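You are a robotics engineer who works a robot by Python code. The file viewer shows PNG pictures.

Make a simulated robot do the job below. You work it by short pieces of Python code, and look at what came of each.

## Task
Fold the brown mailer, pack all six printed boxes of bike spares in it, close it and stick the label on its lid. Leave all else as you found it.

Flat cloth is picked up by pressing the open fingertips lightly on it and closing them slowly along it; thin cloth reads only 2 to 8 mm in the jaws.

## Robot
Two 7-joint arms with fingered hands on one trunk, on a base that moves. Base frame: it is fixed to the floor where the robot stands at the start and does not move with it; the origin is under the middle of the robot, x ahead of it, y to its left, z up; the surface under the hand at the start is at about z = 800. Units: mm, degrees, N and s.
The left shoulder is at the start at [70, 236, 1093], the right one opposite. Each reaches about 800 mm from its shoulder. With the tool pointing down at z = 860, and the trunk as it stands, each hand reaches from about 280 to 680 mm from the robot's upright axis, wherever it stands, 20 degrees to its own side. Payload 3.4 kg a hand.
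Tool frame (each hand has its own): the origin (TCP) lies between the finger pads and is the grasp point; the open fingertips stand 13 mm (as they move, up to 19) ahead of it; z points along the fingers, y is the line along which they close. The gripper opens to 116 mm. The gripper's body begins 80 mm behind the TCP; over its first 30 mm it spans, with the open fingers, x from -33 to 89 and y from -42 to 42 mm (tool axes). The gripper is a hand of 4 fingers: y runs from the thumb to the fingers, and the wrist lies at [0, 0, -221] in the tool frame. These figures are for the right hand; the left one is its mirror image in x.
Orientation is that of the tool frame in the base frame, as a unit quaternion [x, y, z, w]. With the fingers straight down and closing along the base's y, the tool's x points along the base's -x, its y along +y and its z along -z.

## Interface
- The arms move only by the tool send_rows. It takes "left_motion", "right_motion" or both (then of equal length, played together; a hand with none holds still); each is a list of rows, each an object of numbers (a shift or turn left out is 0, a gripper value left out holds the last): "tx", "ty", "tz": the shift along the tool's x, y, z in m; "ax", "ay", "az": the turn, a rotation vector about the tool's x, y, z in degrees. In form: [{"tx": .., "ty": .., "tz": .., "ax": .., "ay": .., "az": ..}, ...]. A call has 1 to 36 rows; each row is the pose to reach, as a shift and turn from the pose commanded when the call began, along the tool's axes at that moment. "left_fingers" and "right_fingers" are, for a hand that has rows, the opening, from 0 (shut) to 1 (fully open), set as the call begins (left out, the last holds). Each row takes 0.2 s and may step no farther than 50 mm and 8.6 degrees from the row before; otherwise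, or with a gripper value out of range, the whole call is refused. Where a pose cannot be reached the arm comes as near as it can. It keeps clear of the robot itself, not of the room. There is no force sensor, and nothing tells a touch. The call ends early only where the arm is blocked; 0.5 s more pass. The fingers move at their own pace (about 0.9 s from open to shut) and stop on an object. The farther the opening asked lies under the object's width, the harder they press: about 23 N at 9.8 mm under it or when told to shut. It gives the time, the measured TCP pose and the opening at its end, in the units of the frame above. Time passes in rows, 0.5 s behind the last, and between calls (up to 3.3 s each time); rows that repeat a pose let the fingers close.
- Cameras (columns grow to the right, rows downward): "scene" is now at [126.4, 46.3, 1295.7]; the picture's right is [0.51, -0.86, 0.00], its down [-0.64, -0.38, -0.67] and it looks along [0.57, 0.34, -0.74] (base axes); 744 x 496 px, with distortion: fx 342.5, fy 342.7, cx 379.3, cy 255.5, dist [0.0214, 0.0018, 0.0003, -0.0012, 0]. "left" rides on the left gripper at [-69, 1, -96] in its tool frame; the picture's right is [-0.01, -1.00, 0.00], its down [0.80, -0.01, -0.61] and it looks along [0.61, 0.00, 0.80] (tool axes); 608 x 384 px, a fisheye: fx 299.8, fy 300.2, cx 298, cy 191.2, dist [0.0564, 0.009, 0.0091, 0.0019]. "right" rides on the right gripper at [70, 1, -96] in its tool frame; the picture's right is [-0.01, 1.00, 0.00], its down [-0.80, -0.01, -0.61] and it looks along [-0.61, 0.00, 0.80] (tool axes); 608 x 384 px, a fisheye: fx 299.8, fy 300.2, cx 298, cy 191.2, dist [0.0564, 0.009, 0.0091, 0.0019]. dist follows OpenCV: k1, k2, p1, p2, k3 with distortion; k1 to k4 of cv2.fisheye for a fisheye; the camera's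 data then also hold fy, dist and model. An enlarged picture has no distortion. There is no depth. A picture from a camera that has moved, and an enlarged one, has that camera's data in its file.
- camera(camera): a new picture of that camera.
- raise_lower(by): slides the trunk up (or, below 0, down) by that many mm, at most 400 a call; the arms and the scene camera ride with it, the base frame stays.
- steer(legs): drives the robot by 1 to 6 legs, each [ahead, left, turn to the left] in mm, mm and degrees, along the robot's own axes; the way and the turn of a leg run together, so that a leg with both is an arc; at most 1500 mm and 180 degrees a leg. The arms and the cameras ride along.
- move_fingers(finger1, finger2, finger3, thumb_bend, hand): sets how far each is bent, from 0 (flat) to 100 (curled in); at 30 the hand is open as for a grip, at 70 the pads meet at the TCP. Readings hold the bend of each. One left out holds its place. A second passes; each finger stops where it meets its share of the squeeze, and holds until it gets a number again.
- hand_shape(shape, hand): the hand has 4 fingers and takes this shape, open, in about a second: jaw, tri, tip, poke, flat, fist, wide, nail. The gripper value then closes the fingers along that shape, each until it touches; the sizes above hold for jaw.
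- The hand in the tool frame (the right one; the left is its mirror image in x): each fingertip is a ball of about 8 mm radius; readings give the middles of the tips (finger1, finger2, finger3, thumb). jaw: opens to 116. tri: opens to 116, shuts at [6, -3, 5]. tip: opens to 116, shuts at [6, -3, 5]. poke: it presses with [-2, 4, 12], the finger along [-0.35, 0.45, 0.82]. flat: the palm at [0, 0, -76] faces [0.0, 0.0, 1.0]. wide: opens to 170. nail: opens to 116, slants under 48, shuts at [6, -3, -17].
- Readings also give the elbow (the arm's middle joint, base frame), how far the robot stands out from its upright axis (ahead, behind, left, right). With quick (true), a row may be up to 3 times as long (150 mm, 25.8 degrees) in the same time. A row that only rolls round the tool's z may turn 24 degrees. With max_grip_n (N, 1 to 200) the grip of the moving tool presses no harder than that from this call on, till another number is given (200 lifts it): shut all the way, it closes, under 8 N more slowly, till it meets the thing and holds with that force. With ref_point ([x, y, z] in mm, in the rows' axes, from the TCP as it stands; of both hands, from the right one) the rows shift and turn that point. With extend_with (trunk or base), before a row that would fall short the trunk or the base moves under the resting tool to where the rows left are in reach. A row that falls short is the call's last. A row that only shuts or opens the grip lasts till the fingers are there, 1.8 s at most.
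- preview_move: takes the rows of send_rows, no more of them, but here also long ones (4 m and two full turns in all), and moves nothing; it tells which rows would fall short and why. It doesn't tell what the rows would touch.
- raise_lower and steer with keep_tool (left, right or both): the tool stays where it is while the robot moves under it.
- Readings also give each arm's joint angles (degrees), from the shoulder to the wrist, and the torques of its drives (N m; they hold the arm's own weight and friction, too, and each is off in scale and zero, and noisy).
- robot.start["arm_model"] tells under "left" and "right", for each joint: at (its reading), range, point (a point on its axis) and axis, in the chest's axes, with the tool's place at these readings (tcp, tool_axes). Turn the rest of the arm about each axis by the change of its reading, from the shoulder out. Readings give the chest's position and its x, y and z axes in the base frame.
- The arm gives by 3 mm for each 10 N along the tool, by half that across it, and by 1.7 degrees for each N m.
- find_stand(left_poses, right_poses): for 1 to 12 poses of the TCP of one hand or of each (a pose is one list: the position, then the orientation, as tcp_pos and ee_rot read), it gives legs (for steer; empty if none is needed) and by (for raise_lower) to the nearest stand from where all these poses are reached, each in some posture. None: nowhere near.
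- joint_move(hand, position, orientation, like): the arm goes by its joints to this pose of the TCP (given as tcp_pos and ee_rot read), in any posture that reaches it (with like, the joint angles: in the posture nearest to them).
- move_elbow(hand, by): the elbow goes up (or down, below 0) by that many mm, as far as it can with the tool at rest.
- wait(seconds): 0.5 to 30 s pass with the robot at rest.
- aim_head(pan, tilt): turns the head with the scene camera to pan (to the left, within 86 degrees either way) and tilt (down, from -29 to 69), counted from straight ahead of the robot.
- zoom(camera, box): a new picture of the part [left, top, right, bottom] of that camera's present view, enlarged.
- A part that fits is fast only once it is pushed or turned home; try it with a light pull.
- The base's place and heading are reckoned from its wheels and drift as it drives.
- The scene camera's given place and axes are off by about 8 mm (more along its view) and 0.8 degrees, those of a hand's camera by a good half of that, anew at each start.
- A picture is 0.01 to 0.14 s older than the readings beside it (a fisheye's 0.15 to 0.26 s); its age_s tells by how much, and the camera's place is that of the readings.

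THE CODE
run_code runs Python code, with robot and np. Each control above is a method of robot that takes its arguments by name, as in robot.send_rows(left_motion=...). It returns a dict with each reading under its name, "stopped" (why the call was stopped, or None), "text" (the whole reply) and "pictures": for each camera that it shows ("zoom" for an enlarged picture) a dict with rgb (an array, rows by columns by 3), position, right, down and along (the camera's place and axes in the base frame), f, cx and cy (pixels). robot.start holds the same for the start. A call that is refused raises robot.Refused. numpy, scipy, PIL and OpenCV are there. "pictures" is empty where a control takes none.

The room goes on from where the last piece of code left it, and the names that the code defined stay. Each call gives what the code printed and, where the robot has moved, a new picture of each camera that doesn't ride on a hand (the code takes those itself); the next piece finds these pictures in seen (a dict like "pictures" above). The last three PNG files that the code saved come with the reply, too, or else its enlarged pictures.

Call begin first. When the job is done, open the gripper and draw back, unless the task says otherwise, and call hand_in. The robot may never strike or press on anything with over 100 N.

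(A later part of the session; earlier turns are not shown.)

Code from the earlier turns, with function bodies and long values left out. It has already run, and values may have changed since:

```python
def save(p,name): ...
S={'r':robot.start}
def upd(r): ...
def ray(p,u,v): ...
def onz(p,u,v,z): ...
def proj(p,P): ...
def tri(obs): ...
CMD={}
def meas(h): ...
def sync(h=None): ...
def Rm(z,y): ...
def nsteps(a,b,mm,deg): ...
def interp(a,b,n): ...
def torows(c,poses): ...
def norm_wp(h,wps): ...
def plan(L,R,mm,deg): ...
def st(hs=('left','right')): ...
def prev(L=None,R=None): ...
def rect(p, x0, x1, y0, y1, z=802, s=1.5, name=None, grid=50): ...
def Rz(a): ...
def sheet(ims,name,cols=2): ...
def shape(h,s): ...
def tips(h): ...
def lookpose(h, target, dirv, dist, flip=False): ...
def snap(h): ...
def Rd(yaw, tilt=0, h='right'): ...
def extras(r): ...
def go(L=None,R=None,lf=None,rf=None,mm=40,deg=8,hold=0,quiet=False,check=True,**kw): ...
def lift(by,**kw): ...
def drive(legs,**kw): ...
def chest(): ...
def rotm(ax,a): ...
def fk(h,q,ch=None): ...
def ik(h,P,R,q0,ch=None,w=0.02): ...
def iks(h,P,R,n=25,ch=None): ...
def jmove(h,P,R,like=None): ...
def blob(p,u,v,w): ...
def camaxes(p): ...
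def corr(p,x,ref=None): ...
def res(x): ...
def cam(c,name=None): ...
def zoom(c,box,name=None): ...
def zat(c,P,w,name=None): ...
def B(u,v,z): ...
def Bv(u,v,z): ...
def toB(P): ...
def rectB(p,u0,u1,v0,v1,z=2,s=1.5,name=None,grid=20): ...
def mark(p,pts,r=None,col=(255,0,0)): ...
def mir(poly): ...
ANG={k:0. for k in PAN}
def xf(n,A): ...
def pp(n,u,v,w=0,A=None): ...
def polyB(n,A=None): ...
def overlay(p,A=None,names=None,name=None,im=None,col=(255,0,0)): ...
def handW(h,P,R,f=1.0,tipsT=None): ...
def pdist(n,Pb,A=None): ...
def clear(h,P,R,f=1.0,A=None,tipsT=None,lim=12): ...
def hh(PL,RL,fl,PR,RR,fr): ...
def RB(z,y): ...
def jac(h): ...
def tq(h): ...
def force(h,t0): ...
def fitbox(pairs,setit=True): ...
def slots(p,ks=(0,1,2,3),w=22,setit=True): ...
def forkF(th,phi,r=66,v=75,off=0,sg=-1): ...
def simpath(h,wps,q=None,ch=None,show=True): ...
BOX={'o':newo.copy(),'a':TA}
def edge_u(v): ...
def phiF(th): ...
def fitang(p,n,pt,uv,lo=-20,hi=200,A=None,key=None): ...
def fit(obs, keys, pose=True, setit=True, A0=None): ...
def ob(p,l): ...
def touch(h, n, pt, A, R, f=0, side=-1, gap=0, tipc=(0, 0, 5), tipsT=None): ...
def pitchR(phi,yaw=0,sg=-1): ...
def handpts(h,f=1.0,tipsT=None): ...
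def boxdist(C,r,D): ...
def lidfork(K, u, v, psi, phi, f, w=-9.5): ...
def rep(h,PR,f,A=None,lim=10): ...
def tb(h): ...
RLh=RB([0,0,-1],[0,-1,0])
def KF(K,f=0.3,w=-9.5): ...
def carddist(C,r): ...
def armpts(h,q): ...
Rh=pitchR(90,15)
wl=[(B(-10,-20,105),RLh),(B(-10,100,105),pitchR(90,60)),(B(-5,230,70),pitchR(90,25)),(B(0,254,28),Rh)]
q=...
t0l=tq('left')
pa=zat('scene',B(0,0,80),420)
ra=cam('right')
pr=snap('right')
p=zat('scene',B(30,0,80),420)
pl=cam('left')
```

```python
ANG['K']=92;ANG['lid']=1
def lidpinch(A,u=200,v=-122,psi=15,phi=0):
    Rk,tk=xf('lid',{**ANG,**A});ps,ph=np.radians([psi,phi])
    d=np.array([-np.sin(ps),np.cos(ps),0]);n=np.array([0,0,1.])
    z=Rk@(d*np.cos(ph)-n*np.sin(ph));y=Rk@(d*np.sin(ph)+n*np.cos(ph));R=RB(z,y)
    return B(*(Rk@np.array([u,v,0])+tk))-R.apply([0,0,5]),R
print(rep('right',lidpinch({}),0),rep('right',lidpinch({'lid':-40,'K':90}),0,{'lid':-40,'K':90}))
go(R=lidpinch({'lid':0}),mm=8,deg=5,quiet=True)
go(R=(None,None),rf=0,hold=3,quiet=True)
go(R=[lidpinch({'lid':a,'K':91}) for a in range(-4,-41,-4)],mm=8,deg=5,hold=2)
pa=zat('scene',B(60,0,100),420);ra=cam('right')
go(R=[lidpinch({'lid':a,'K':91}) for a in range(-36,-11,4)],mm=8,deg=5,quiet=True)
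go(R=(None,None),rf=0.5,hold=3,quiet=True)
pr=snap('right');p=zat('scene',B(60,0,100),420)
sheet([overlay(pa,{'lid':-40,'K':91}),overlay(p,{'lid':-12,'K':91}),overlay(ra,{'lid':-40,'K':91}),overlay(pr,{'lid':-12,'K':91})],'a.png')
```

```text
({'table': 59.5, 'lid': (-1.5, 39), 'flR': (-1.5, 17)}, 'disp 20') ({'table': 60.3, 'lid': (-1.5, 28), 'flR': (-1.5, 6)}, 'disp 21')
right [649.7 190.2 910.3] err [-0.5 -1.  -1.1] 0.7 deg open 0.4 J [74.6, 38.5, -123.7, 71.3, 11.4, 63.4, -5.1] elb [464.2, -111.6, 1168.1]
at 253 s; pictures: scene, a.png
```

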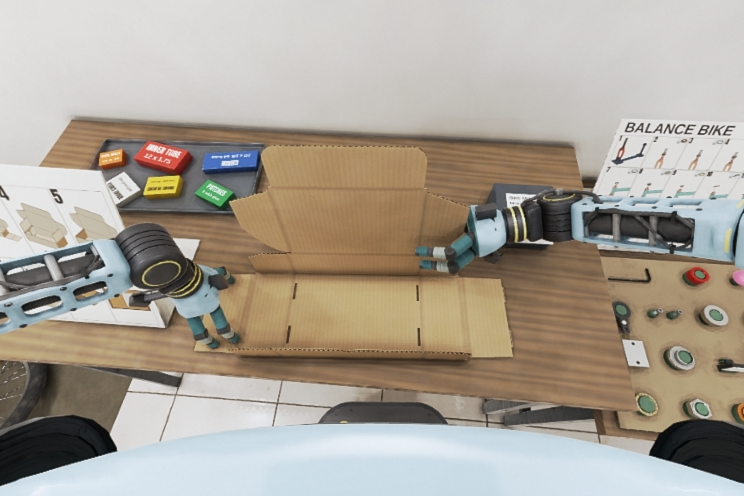

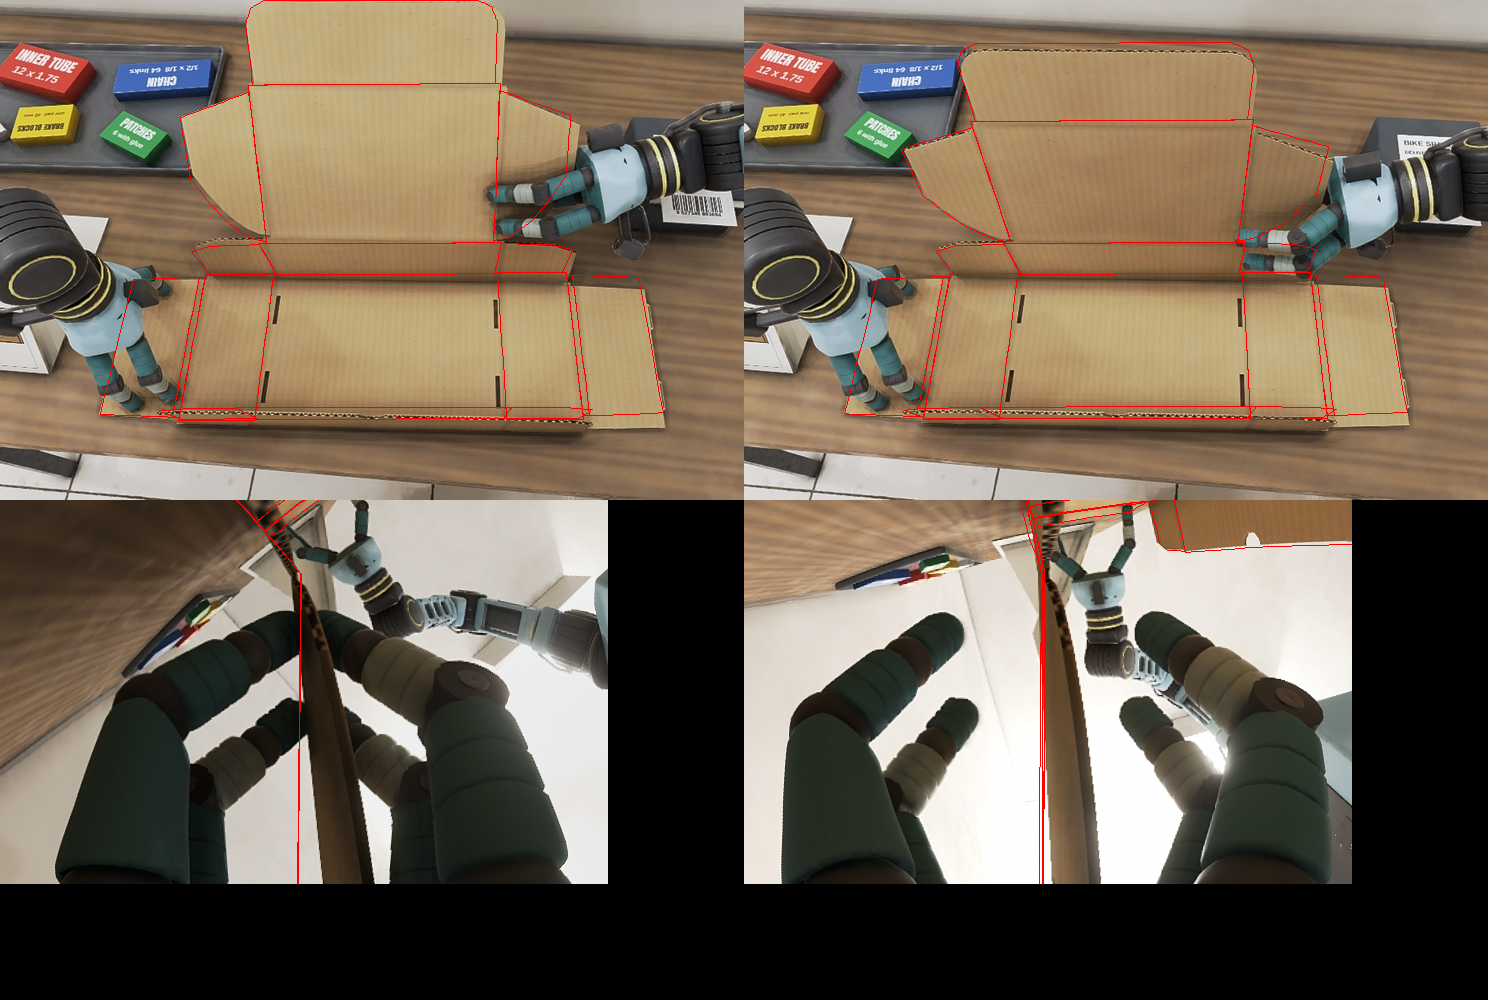

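```python
P,R=CMD['right']
go(R=[(P+R.apply([0,0,-85])+[0,0,15],None),(B(10,-260,150),RB([0,1,-1],[0,1,1]))],mm=20,quiet=True)
go(L=[(B(0,254,100),Rh)],mm=20,quiet=True)
p=zat('scene',B(30,0,80),440);slots(p);pr=snap('right');pl=cam('left')
ANG.update(K=91,lid=-10)
sheet([overlay(p),overlay(pr),overlay(pl)],'a.png')
```

```text
box [548.6 327.1] -5.95 res [0.3 0.4 0.6 0.5]
at 258 s; pictures: scene, a.png
```

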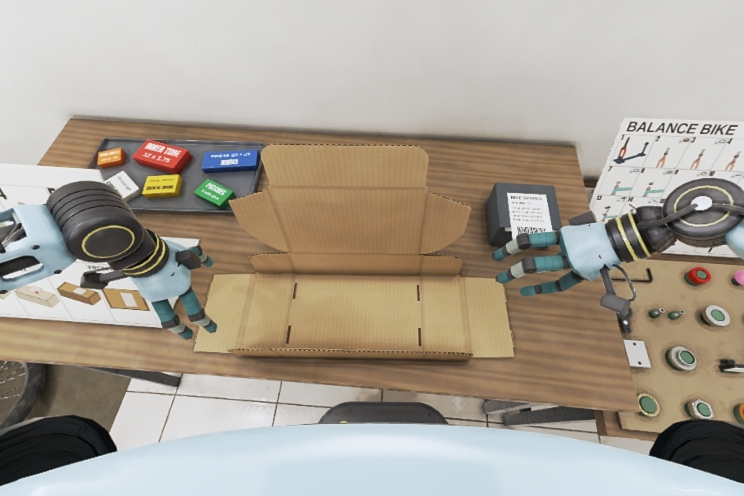

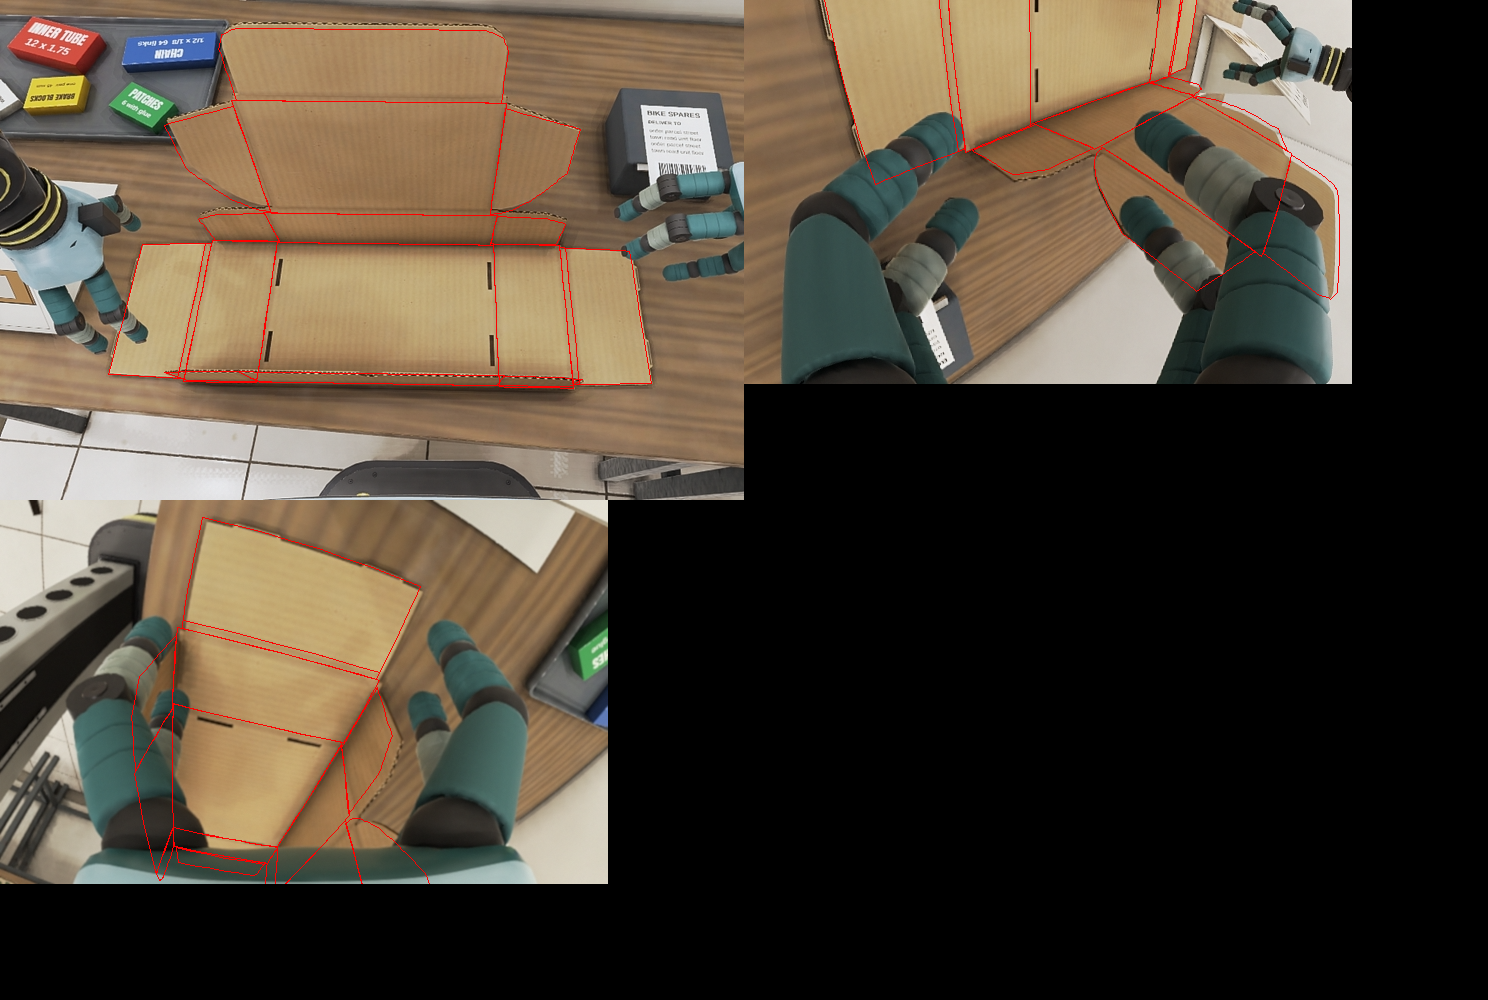

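```python
fit(ob(pr,[('eKR',(143,-204),(271,180))])+ob(p,[('eKR',(143,-204),(566,222)),('eKL',(143,204),(200,213)),('lid',(323.5,-118.5),(506,104)),('lid',(323.5,118.5),(232,101)),('eFR',(-143,-204),(582,382)),('eFL',(-143,204),(167,372))])+ob(pl,[('eKL',(143,204),(402,243))]),['K','lid','F'],pose=False)
def earpose(h,ear,al,r=55,zc=27,pitch=45,gap=0):
    s=1 if ear[2]=='L' else -1;e=1 if ear[1]=='K' else -1
    yaw=np.interp(al,[0,60,130],[0,0,25])*e      # heading toward the wall that carries the ear
    hd=np.array([np.sin(np.radians(yaw)),-s*np.cos(np.radians(yaw)),0]);ph=np.radians(pitch)
    z=hd*np.cos(ph)-np.array([0,0,1])*np.sin(ph);y=hd*np.sin(ph)+np.array([0,0,1])*np.cos(ph);R=RB(z,y)
    xb=Rz(-BOX['a']).apply(R.apply([1,0,0]));sx=np.sign(xb[0])   # tool x that points to +u
    col=np.interp(al-abs(yaw),[0,60,90,110],[-1,-1,0,0.6])*e*sx*19
    return touch(h,ear,(e*(82.5+zc),s*(126.5+r)),{ear:al},R,0,gap=gap,tipc=(col,0,5))
for ear in('eKR','eFR'):
    for al in(-10,0,30,60,90,110,130):
        w=earpose('right',ear,al);print(ear,al,toB(w[0]),rep('right',w,0,{ear:al,**({'eKR':85} if ear=='eFR' else {})},lim=15))
simpath('right',[CMD['right']]+[earpose('right','eKR',a) for a in(-10,60,130)]+[earpose('right','eFR',a) for a in(-10,60,130)])
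```

```text
box [548.6 327.1] -5.96 {'K': 84.8, 'lid': -0.4, 'F': 84.9} res [2.2 3.1 1.4 1.  1.1 1.9 2.5 5.6]
eKR -10 [ 128.1 -181.6   29.7] ({'table': 12.6, 'eKR': (0.0, 1)}, 'disp -11')
eKR 0 [ 118.8 -185.    30.6] ({'table': 13.4, 'eKR': (0.0, 1)}, 'disp -11')
eKR 30 [  88.8 -184.8   33.3] ({'table': 16.1, 'eKR': (0.0, 2), 'SR': (13.1, 17)}, 'disp 2')
eKR 60 [  63.8 -170.2   35.5] ({'table': 18.4, 'eKR': (0.0, 6), 'flR': (9.8, 22)}, 'disp 29')
eKR 90 [  36.2 -148.6   36.9] ({'table': 19.7, 'eKR': (-0.0, 6)}, 'disp 66')
eKR 110 [  25.9 -125.4   37.1] ({'table': 19.9, 'eKR': (0.0, 28)}, 'disp 93')
eKR 130 [  22.6 -104.    36.7] ({'table': 19.5, 'eKR': (0.0, 28)}, 'disp 115')
eFR -10 [-127.9 -181.6   29.8] ({'table': 12.6, 'eFR': (0.0, 23)}, 'disp 198')
eFR 0 [-118.6 -185.    30.6] ({'table': 13.4, 'eFR': (0.0, 23)}, 'disp 188')
eFR 30 [ -88.7 -184.8   33.3] ({'table': 16.1, 'eFR': (0.0, 24), 'SR': (13.1, 39)}, 'disp 159')
eFR 60 [ -63.7 -170.2   35.5] ({'table': 18.3, 'eFR': (0.0, 28)}, 'disp 137')
eFR 90 [ -36.1 -148.6   36.8] ({'table': 19.6, 'eFR': (-0.0, 28)}, 'disp 106')
eFR 110 [ -25.8 -125.4   37. ] ({'table': 19.8, 'eFR': (-0.0, 6), 'eKR': (0.4, 37)}, 'disp 103')
eFR 130 [ -22.6 -104.    36.6] ({'table': 19.4, 'eFR': (0.0, 6), 'eKR': (-7.0, 34)}, 'disp 92')
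[543.  67. 950.] q [ 101.   86. -128.  121.  -54.   48.   99.] e0.0 elb [ 281. -212. 1233.]
[657. 133. 830.] q [  75.   48. -117.   85.  -35.   35.   84.] e0.0 elb [ 436. -141. 1178.]
[594. 151. 836.] q [  80.   55. -125.  102.  -41.   25.   90.] e0.0 elb [ 413. -162. 1194.]
[560. 221. 837.] q [  89.   40. -145.  122.  -23.  -24.   99.] e0.0 elb [ 467. -120. 1216.]
[403. 160. 830.] q [  78.   74. -145.  132.   77.   -7.  -50.] e0.2 elb [ 322. -203. 1201.]
[468. 164. 835.] q [  77.   68. -133.  125.  102.  -13.  -65.] e0.0 elb [ 351. -194. 1196.]
[515. 226. 837.] q [  72.   46. -117.  106.  121.  -36.  -86.] e0.0 elb [ 438. -136. 1168.]
at 258 s; pictures: none, as the robot has not moved
```

```python
RLh=RB([0,0,-1],[0,-1,0])
wl=[(B(-10,140,125),pitchR(90,50)),(B(-5,45,110),RLh),(B(-5,40,26),RLh)]
for w in wl: print(clear('left',*w,0.9,lim=20))
go(L=wl,mm=25,quiet=True);t0l=tq('left')
go(L=(B(-5,40,10),RLh),mm=4,hold=1);print(force('left',t0l))
w0=earpose('right','eFR',-12)
go(R=[(B(-90,-270,110),w0[1]),(w0[0]+Bv(0,-45,25),w0[1]),w0],rf=0,mm=25)
go(R=[earpose('right','eFR',a) for a in range(-5,127,10)],mm=8,deg=4,hold=2)
pa=zat('scene',B(0,-110,40),220);ra=cam('right')
go(R=[earpose('right','eFR',a) for a in (110,90,70,60)],mm=12,deg=6,hold=1,quiet=True)
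p=zat('scene',B(0,-110,40),220);pr=snap('right')
sheet([overlay(pa,{'eFR':125}),overlay(p,{'eFR':80}),overlay(ra,{'eFR':125}),overlay(pr,{'eFR':80})],'a.png')
```

```text
{'table': 112.0}
{'table': 97.0}
{'table': 13.0, 'base': (10.0, 6)}
left [545.5 367.7 814.3] err [-2.3  0.3  4.3] 0.1 deg open 104.5 J [42.8, 38.3, -82.2, 116.2, 47.3, -86.1, -13.7] elb [485.6, 665.5, 1075.7]
[  1.2  -1.5 -14.2]
right [397.9 163.5 828. ] err [-3.   2.7 -1.7] 0.3 deg open 0.2 J [54.9, 78.4, -120.7, 132.0, -106.4, 13.0, 129.0] elb [293.5, -201.1, 1185.8]
right [512.8 219.9 835.6] err [-2.  -0.5 -1.2] 0.4 deg open 0.2 J [62.9, 51.0, -106.1, 108.2, -69.0, 39.2, 100.0] elb [414.7, -149.8, 1149.7]
at 276 s; pictures: scene, a.png
```

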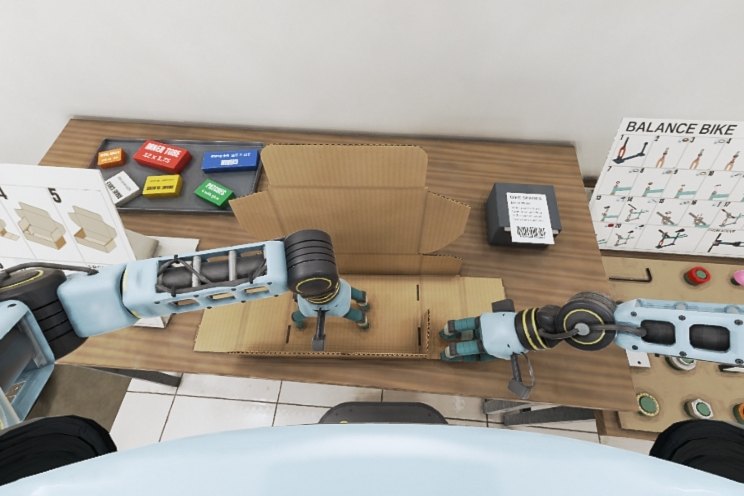

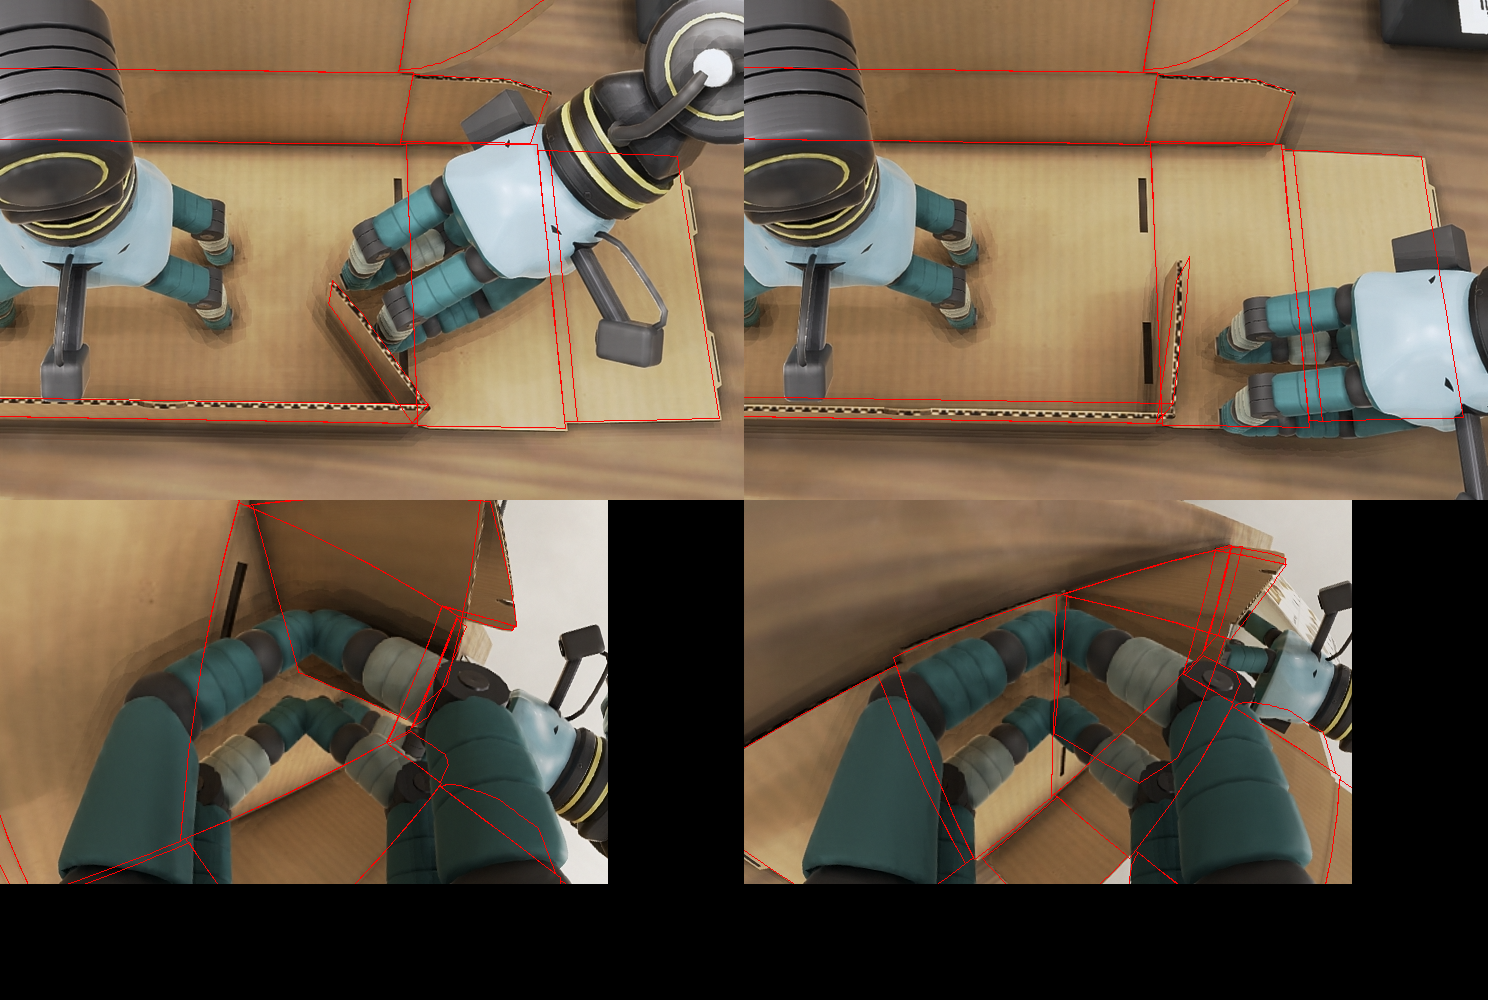

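```python
ANG['eFR']=83;ANG['F']=83
def earpose(h,ear,al,r=55,zc=27,pitch=45,gap=0,yaws=(0,0,25),col=None):
    s=1 if ear[2]=='L' else -1;e=1 if ear[1]=='K' else -1
    yw=np.interp(al,[0,60,130],yaws);yaw=yw*e
    hd=np.array([np.sin(np.radians(yaw)),-s*np.cos(np.radians(yaw)),0]);ph=np.radians(pitch)
    z=hd*np.cos(ph)-np.array([0,0,1])*np.sin(ph);y=hd*np.sin(ph)+np.array([0,0,1])*np.cos(ph);R=RB(z,y)
    xb=Rz(-BOX['a']).apply(R.apply([1,0,0]));sx=np.sign(xb[0])
    col=np.interp(al-yw,[0,60,90,115],[-1,-1,0,1.0])*e*sx*19
    return touch(h,ear,(e*(82.5+zc),s*(126.5+r)),{ear:al},R,0,gap=gap,tipc=(col,0,5))
def EK(al): return earpose('right','eKR',al,r=np.interp(al,[0,60,125],[66,55,46]),pitch=np.interp(al,[0,60],[50,45]),yaws=(16,5,0))
for al in(-8,0,15,30,60,90,110,126):
    w=EK(al);print(al,toB(w[0]),rep('right',w,0,{'eKR':al},lim=15))
w0=EK(-8);app=[(B(-30,-250,70),w0[1]),(w0[0]+w0[1].apply([0,0,-45]),w0[1])]
for a in interp(app[0],app[1],6)+interp(app[1],w0,4): print(toB(a[0]),rep('right',a,0,lim=10))
```

```text
-8 [ 126.4 -198.1   30. ] ({'table': 13.1, 'eKR': (0.0, 16)}, 'disp -13')
0 [ 115.4 -200.8   31. ] ({'table': 14.1, 'eKR': (0.0, 16), 'SR': (14.7, 17)}, 'disp -3')
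15 [  99.9 -198.8   32.4] ({'table': 15.4, 'eKR': (0.0, 2), 'SR': (12.4, 17), 'TR': (14.0, 16)}, 'disp 9')
30 [  85.5 -193.    33.7] ({'table': 16.6, 'eKR': (-0.0, 2), 'SR': (13.6, 17)}, 'disp 20')
60 [  63.3 -171.6   35.6] ({'table': 18.4, 'eKR': (0.0, 6), 'flR': (11.9, 22)}, 'disp 31')
90 [  35.9 -146.1   36.5] ({'table': 19.3, 'eKR': (-0.0, 6)}, 'disp 61')
110 [  20.2 -128.5   36.5] ({'table': 19.3, 'eFR': (-0.2, 16), 'eKR': (0.0, 28)}, 'disp 80')
126 [  20.8 -114.1   36. ] ({'table': 18.8, 'eFR': (0.4, 15), 'eKR': (0.0, 28)}, 'disp 88')
[  -5.3 -246.    69.1] ({'table': 52.1}, 'disp 105')
[  19.5 -242.    68.2] ({'table': 51.2}, 'disp 83')
[  44.2 -237.9   67.3] ({'table': 50.3}, 'disp 60')
[  69.  -233.9   66.3] ({'table': 49.4}, 'disp 37')
[  93.7 -229.9   65.4] ({'table': 48.5, 'eKR': (6.6, 6)}, 'disp 14')
[ 118.5 -225.9   64.5] ({'table': 47.5, 'eKR': (7.7, 6)}, 'disp -9')
[ 120.5 -218.9   55.9] ({'table': 38.9, 'eKR': (7.4, 5)}, 'disp -9')
[ 122.4 -212.    47.3] ({'table': 30.3, 'eKR': (8.3, 4)}, 'disp -10')
[ 124.4 -205.    38.7] ({'table': 21.7, 'eKR': (9.2, 16)}, 'disp -10')
[ 126.4 -198.1   30. ] ({'table': 13.1, 'eKR': (9.7, 15)}, 'disp -13')
at 276 s; pictures: none, as the robot has not moved
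```

```python
def straddle(ear,al,r=60,zc=33,pitch=45,k=0.85,y0=5):
    s=1 if ear[2]=='L' else -1;e=1 if ear[1]=='K' else -1
    yaw=(y0+k*al)*e;hd=np.array([np.sin(np.radians(yaw)),-s*np.cos(np.radians(yaw)),0]);ph=np.radians(pitch)
    z=hd*np.cos(ph)-np.array([0,0,1])*np.sin(ph);y=hd*np.sin(ph)+np.array([0,0,1])*np.cos(ph);R=RB(z,y)
    return B(*pp(ear,e*(82.5+zc),s*(126.5+r),0,{ear:al}))-R.apply([0,0,5]),R
for al in(0,30,62):
    w=straddle('eKR',al);print(al,toB(w[0]),rep('right',w,0,{'eKR':al},lim=15))
w0=straddle('eKR',0);wa=straddle('eKR',0,r=105,zc=50)
print(rep('right',wa,0))
go(R=[(B(-20,-235,60),wa[1]),wa],mm=25,quiet=True)
pr=snap('right');overlay(pr,name='a.png');overlay(zat('scene',B(70,-170,40),200),name='b.png')
```

```text
0 [  85.2 -190.    37.9] ({'table': 20.7, 'eKR': (5.4, 24)}, 'disp 13')
30 [  53.8 -181.5   40.6] ({'table': 23.4, 'eKR': (5.8, 24)}, 'disp 69')
62 [  29.7 -156.6   42.7] ({'table': 25.5, 'eFR': (9.3, 15), 'eKR': (7.0, 24)}, 'disp 122')
({'table': 37.6}, 'disp 13')
at 279 s; pictures: scene, a.png, b.png
```

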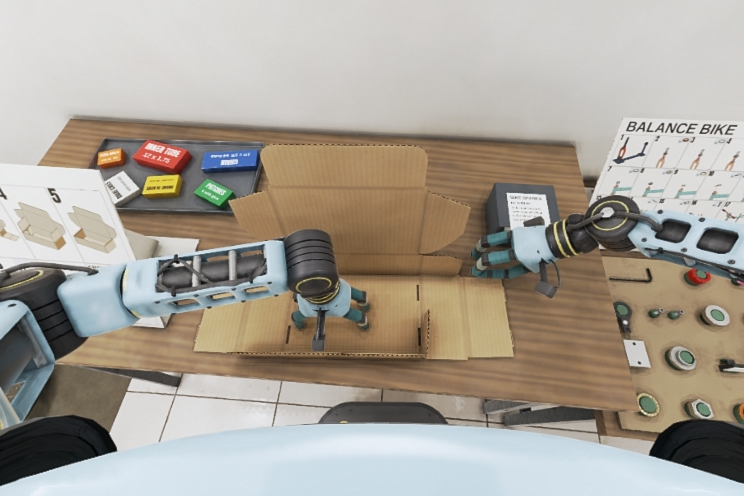

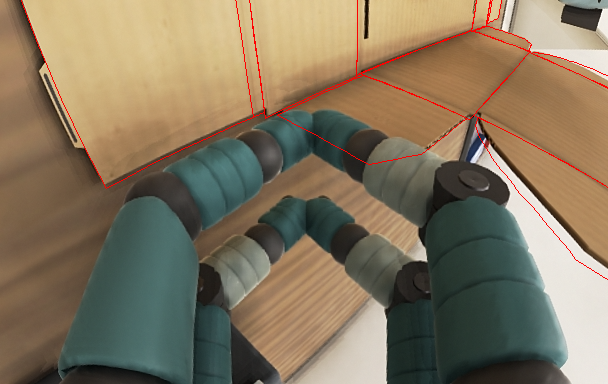

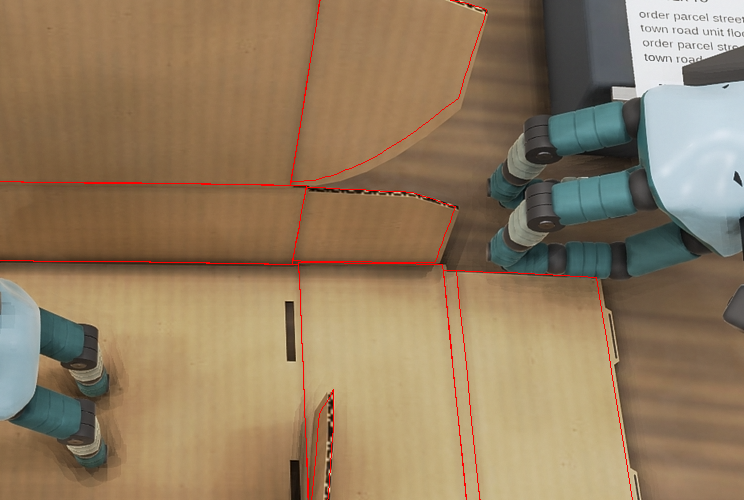

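```python
go(R=[w0]+[straddle('eKR',a) for a in range(6,73,6)],mm=8,deg=5,hold=1)
pa=zat('scene',B(30,-130,40),240)
go(R=[straddle('eKR',a) for a in (60,50,42)]+[straddle('eKR',40,r=110,zc=45)],mm=12,deg=6,quiet=True)
p=zat('scene',B(30,-130,40),240)
sheet([overlay(pa,{'eKR':65}),overlay(p,{'eKR':38})],'a.png')
```

```text
right [555.9 179.9 841.6] err [-2.8  1.1 -1.4] 0.4 deg open 0.2 J [64.3, 47.3, -125.9, 131.2, -13.1, -65.7, 99.7] elb [422.7, -135.9, 1140.3]
at 290 s; pictures: scene, a.png
```

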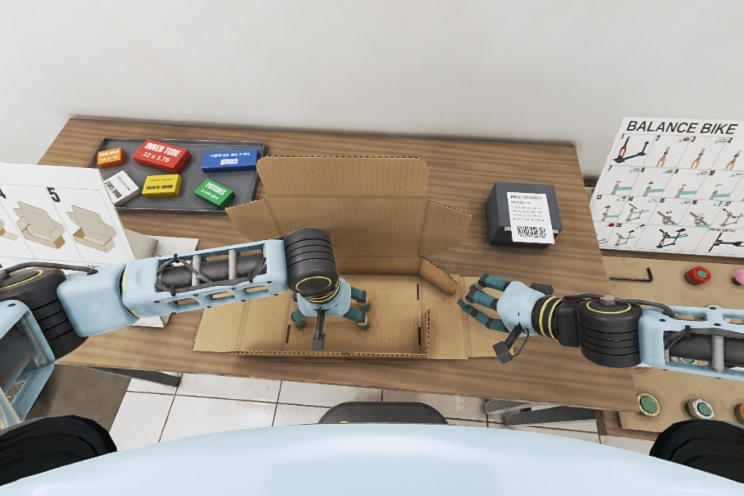

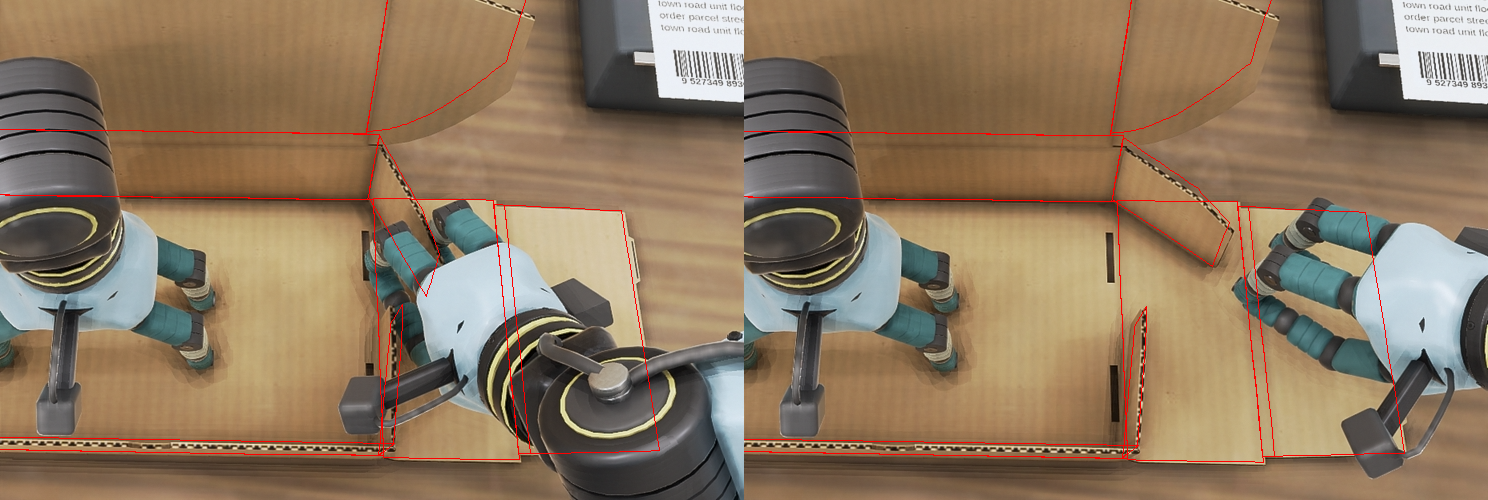

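```python
ANG['K']=91;ANG['eKR']=35
w0=EK(26);wa=(w0[0]+w0[1].apply([0,0,-30]),w0[1])
print([rep('right',a,0,lim=10) for a in interp(CMD['right'],wa,3)+[w0]])
go(R=[wa,w0],mm=12,quiet=True)
go(R=[EK(a) for a in range(35,126,10)],mm=8,deg=4,hold=2)
pa=zat('scene',B(30,-130,40),240)
go(R=[EK(a) for a in (110,90,70,60)],mm=12,deg=6,hold=1,quiet=True)
p=zat('scene',B(30,-130,40),240)
sheet([overlay(pa,{'eKR':125}),overlay(p,{'eKR':82})],'a.png')
```

```text
[({'table': 38.3, 'eKR': (5.1, 6)}, 'disp 80'), ({'table': 37.7, 'eKR': (0.3, 6)}, 'disp 56'), ({'table': 37.1}, 'disp 28'), ({'table': 14.8, 'eKR': (8.6, 6)}, 'disp 21')]
right [552.5 210.4 831.4] err [-1.3 -0.4  0.2] 0.5 deg open 0.2 J [35.7, 56.6, -77.6, 112.4, 85.7, -35.4, -53.0] elb [348.4, -162.1, 1104.0]
at 300 s; pictures: scene, a.png
```

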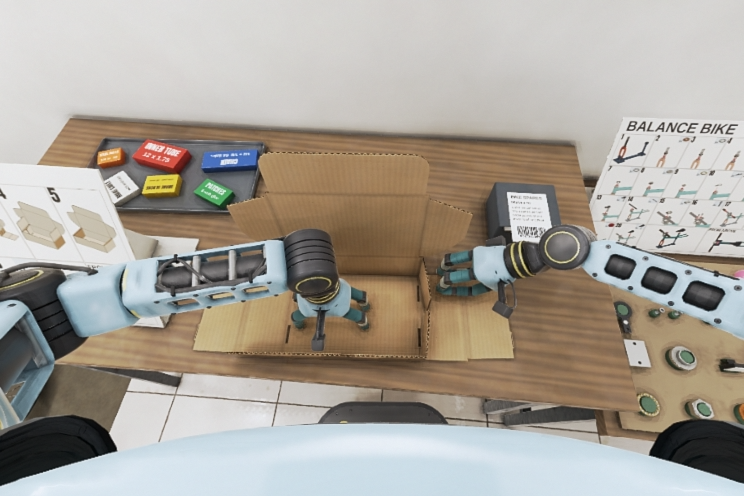

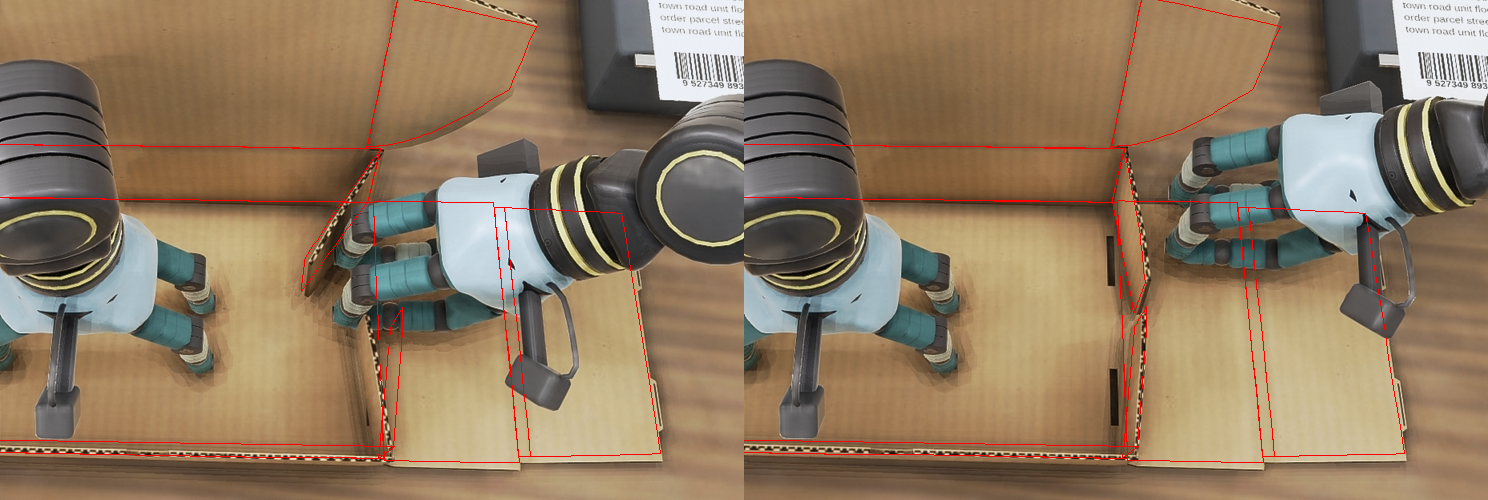

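```python
ANG.update(eKR=83,eFR=86,K=90,lid=0,F=81)
def sideR(s,phi):
    ph=np.radians(phi);return RB([0,-s*np.cos(ph),-np.sin(ph)],[0,-s*np.sin(ph),np.cos(ph)])
def lowtip(s,u,v,z,phi,f):
    R=sideR(s,phi);return B(u,v,z)-R.apply([0,-(8+58*f),5]),R
f=0.3
w=lowtip(-1,-30,-318,12,45,f);print(rep('right',w,f))
go(R=[(CMD['right'][0]+Bv(-30,-50,20),None),(w[0]+[0,0,30],w[1])],mm=25,quiet=True)
go(R=w,rf=f,mm=10,quiet=True)
go(L=[(B(-5,40,110),RLh),(B(-50,10,125),pitchR(90,20)),(B(-90,0,115),pitchR(85))],mm=25,quiet=True)
go(L=(None,None),lf=0.3,hold=3,quiet=True)
p=zat('scene',B(30,0,40),420);pl=snap('left');pr=cam('right')
sheet([overlay(p),overlay(pl),overlay(pr)],'a.png')
```

```text
({'table': 4.0}, 'disp 95')
at 309 s; pictures: scene, a.png
```

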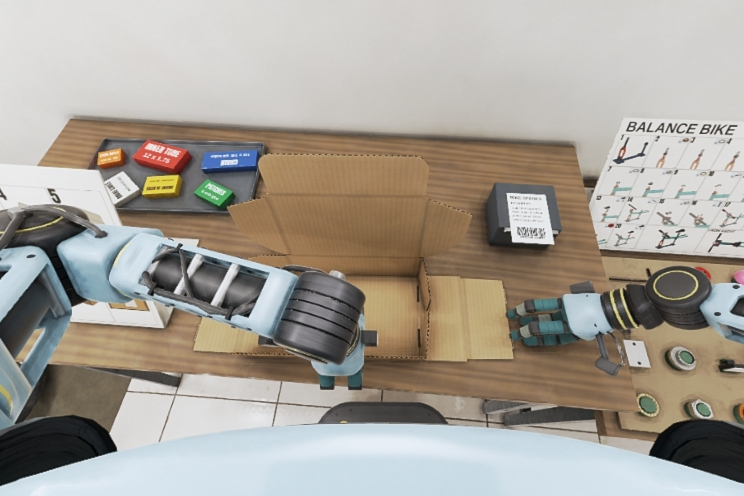

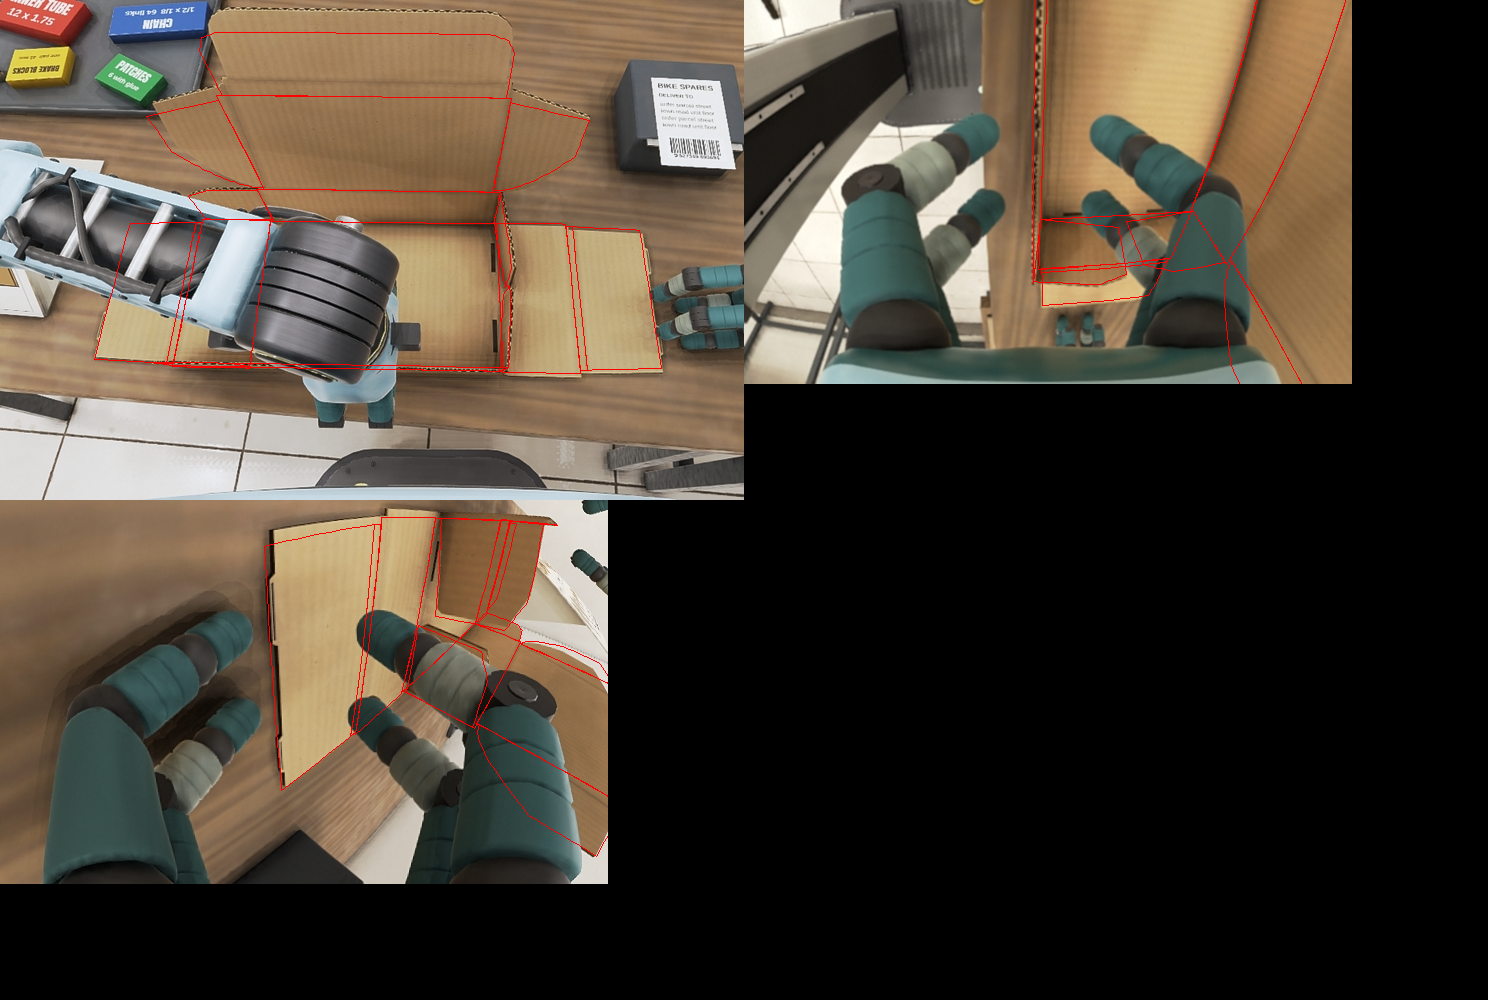

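```python
fit(ob(pr,[('IR',(-77,-292),(273,30)),('SR',(-83.5,-209),(387,9)),('IR',(77,-292),(283,288))])+ob(p,[('IL',(-77,292),(95,358)),('IR',(77,-292),(644,232)),('IR',(-77,-292),(663,374)),('SR',(-83.5,-209),(581,377)),('F',(-161.5,-126.5),(514,373)),('lid',(323.5,-118.5),(512,90)),('lid',(323.5,118.5),(222,79)),('eKL',(143,204),(190,195))]),['F','lid','K'])
f=0.6
go(R=lowtip(-1,-30,-318,11,40,f),rf=f,mm=6,hold=1,quiet=True)
def frontgrip(tilt,v=0,r=58,phi0=85):
    c=pp('F',-82.5-r,v)-[82.5,0,0];c=rotm([0,1,0],np.radians(tilt))@c+[82.5,0,0];R=pitchR(phi0+tilt*0.8)
    return B(*c)-R.apply([0,0,5]),R
g=frontgrip(0)
go(L=[(g[0]+[0,0,45],g[1]),g],mm=15,quiet=True)
go(L=(None,None),lf=0,hold=3,quiet=True)
go(L=[frontgrip(t) for t in (5,10,15,18)],mm=8,hold=1)
pr=snap('right');p=zat('scene',B(30,0,40),420)
sheet([p,pr],'a.png')
```

```text
box [547.3 327.7] -6.81 {'F': 80.0, 'lid': -5.1, 'K': 90.1} res [6.2 3.  2.9 2.4 4.2 2.  1.9 7.  2.5 2.4 0.2]
left [480.5 335.6 914.8] err [-2.1  0.2  0. ] 0.3 deg open 5.8 J [61.5, 33.0, -88.0, 127.6, 72.0, -93.0, -87.1] elb [537.6, 635.4, 1129.5]
at 319 s; pictures: scene, a.png
```

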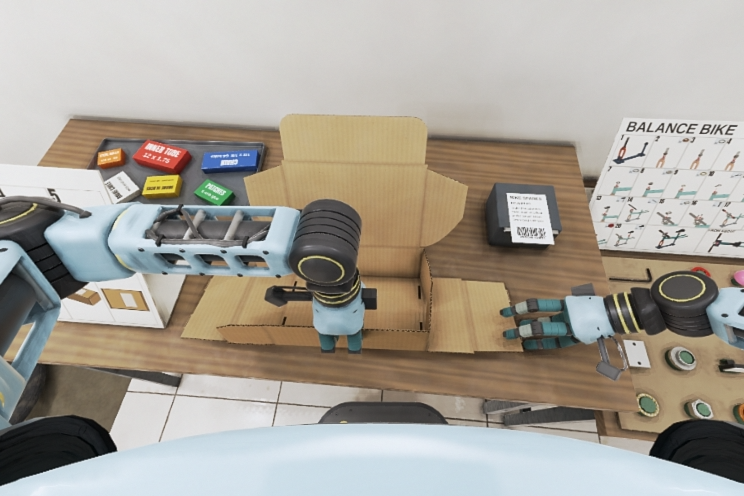

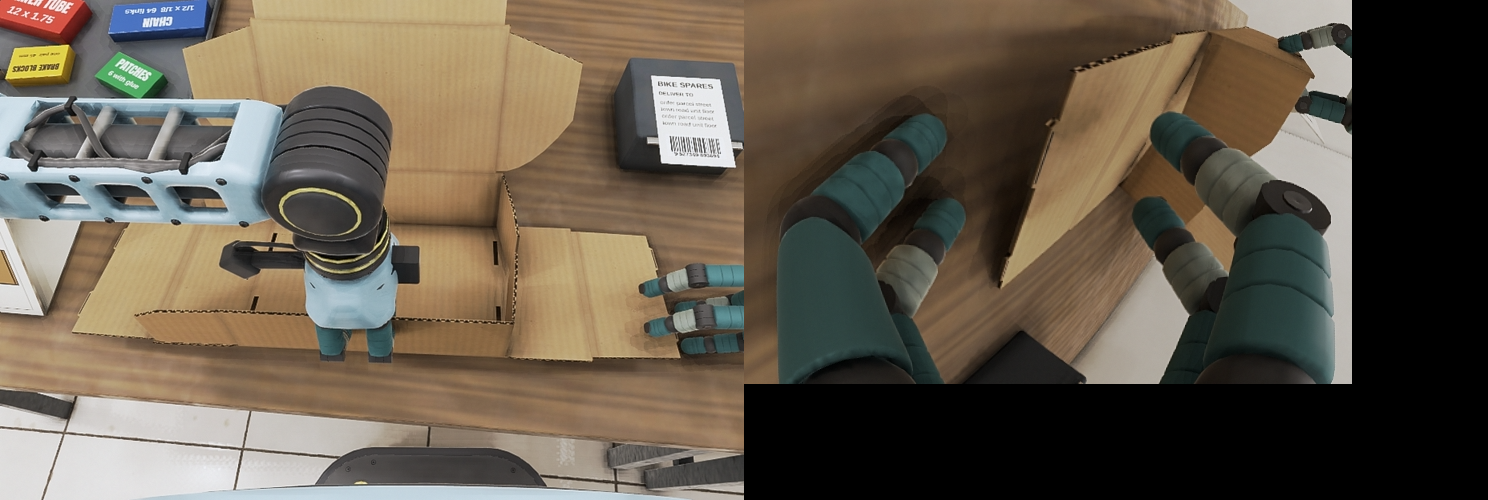

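```python
go(R=lowtip(-1,-30,-268,11,40,f),mm=8,quiet=True)
go(R=lowtip(-1,-22,-262,38,36,f),L=frontgrip(0),mm=6,deg=2,hold=1,quiet=True)
go(L=(None,None),lf=0.3,hold=2,quiet=True)
RLh=RB([0,0,-1],[0,-1,0])
go(L=[(B(-90,0,115),pitchR(85)),(B(-40,30,125),pitchR(90,45)),(B(-5,50,115),RLh)],mm=25,quiet=True)
go(L=(B(-5,50,28),RLh),lf=0.75,mm=15,quiet=True);t0l=tq('left')
go(L=(B(-5,50,10),RLh),mm=5,hold=1);print(force('left',t0l))
pr=snap('right');p=zat('scene',B(30,0,40),420);pl=cam('left')
sheet([overlay(p,{'SR':18}),overlay(pr,{'SR':18}),overlay(pl)],'a.png')
```

```text
left [546.5 378.7 815.1] err [-1.7  0.8  5.1] 0.0 deg open 86.0 J [42.3, 40.5, -81.6, 117.3, 47.5, -85.5, -15.4] elb [479.7, 674.3, 1079.9]
[  0.3  -1.1 -14.8]
at 332 s; pictures: scene, a.png
```

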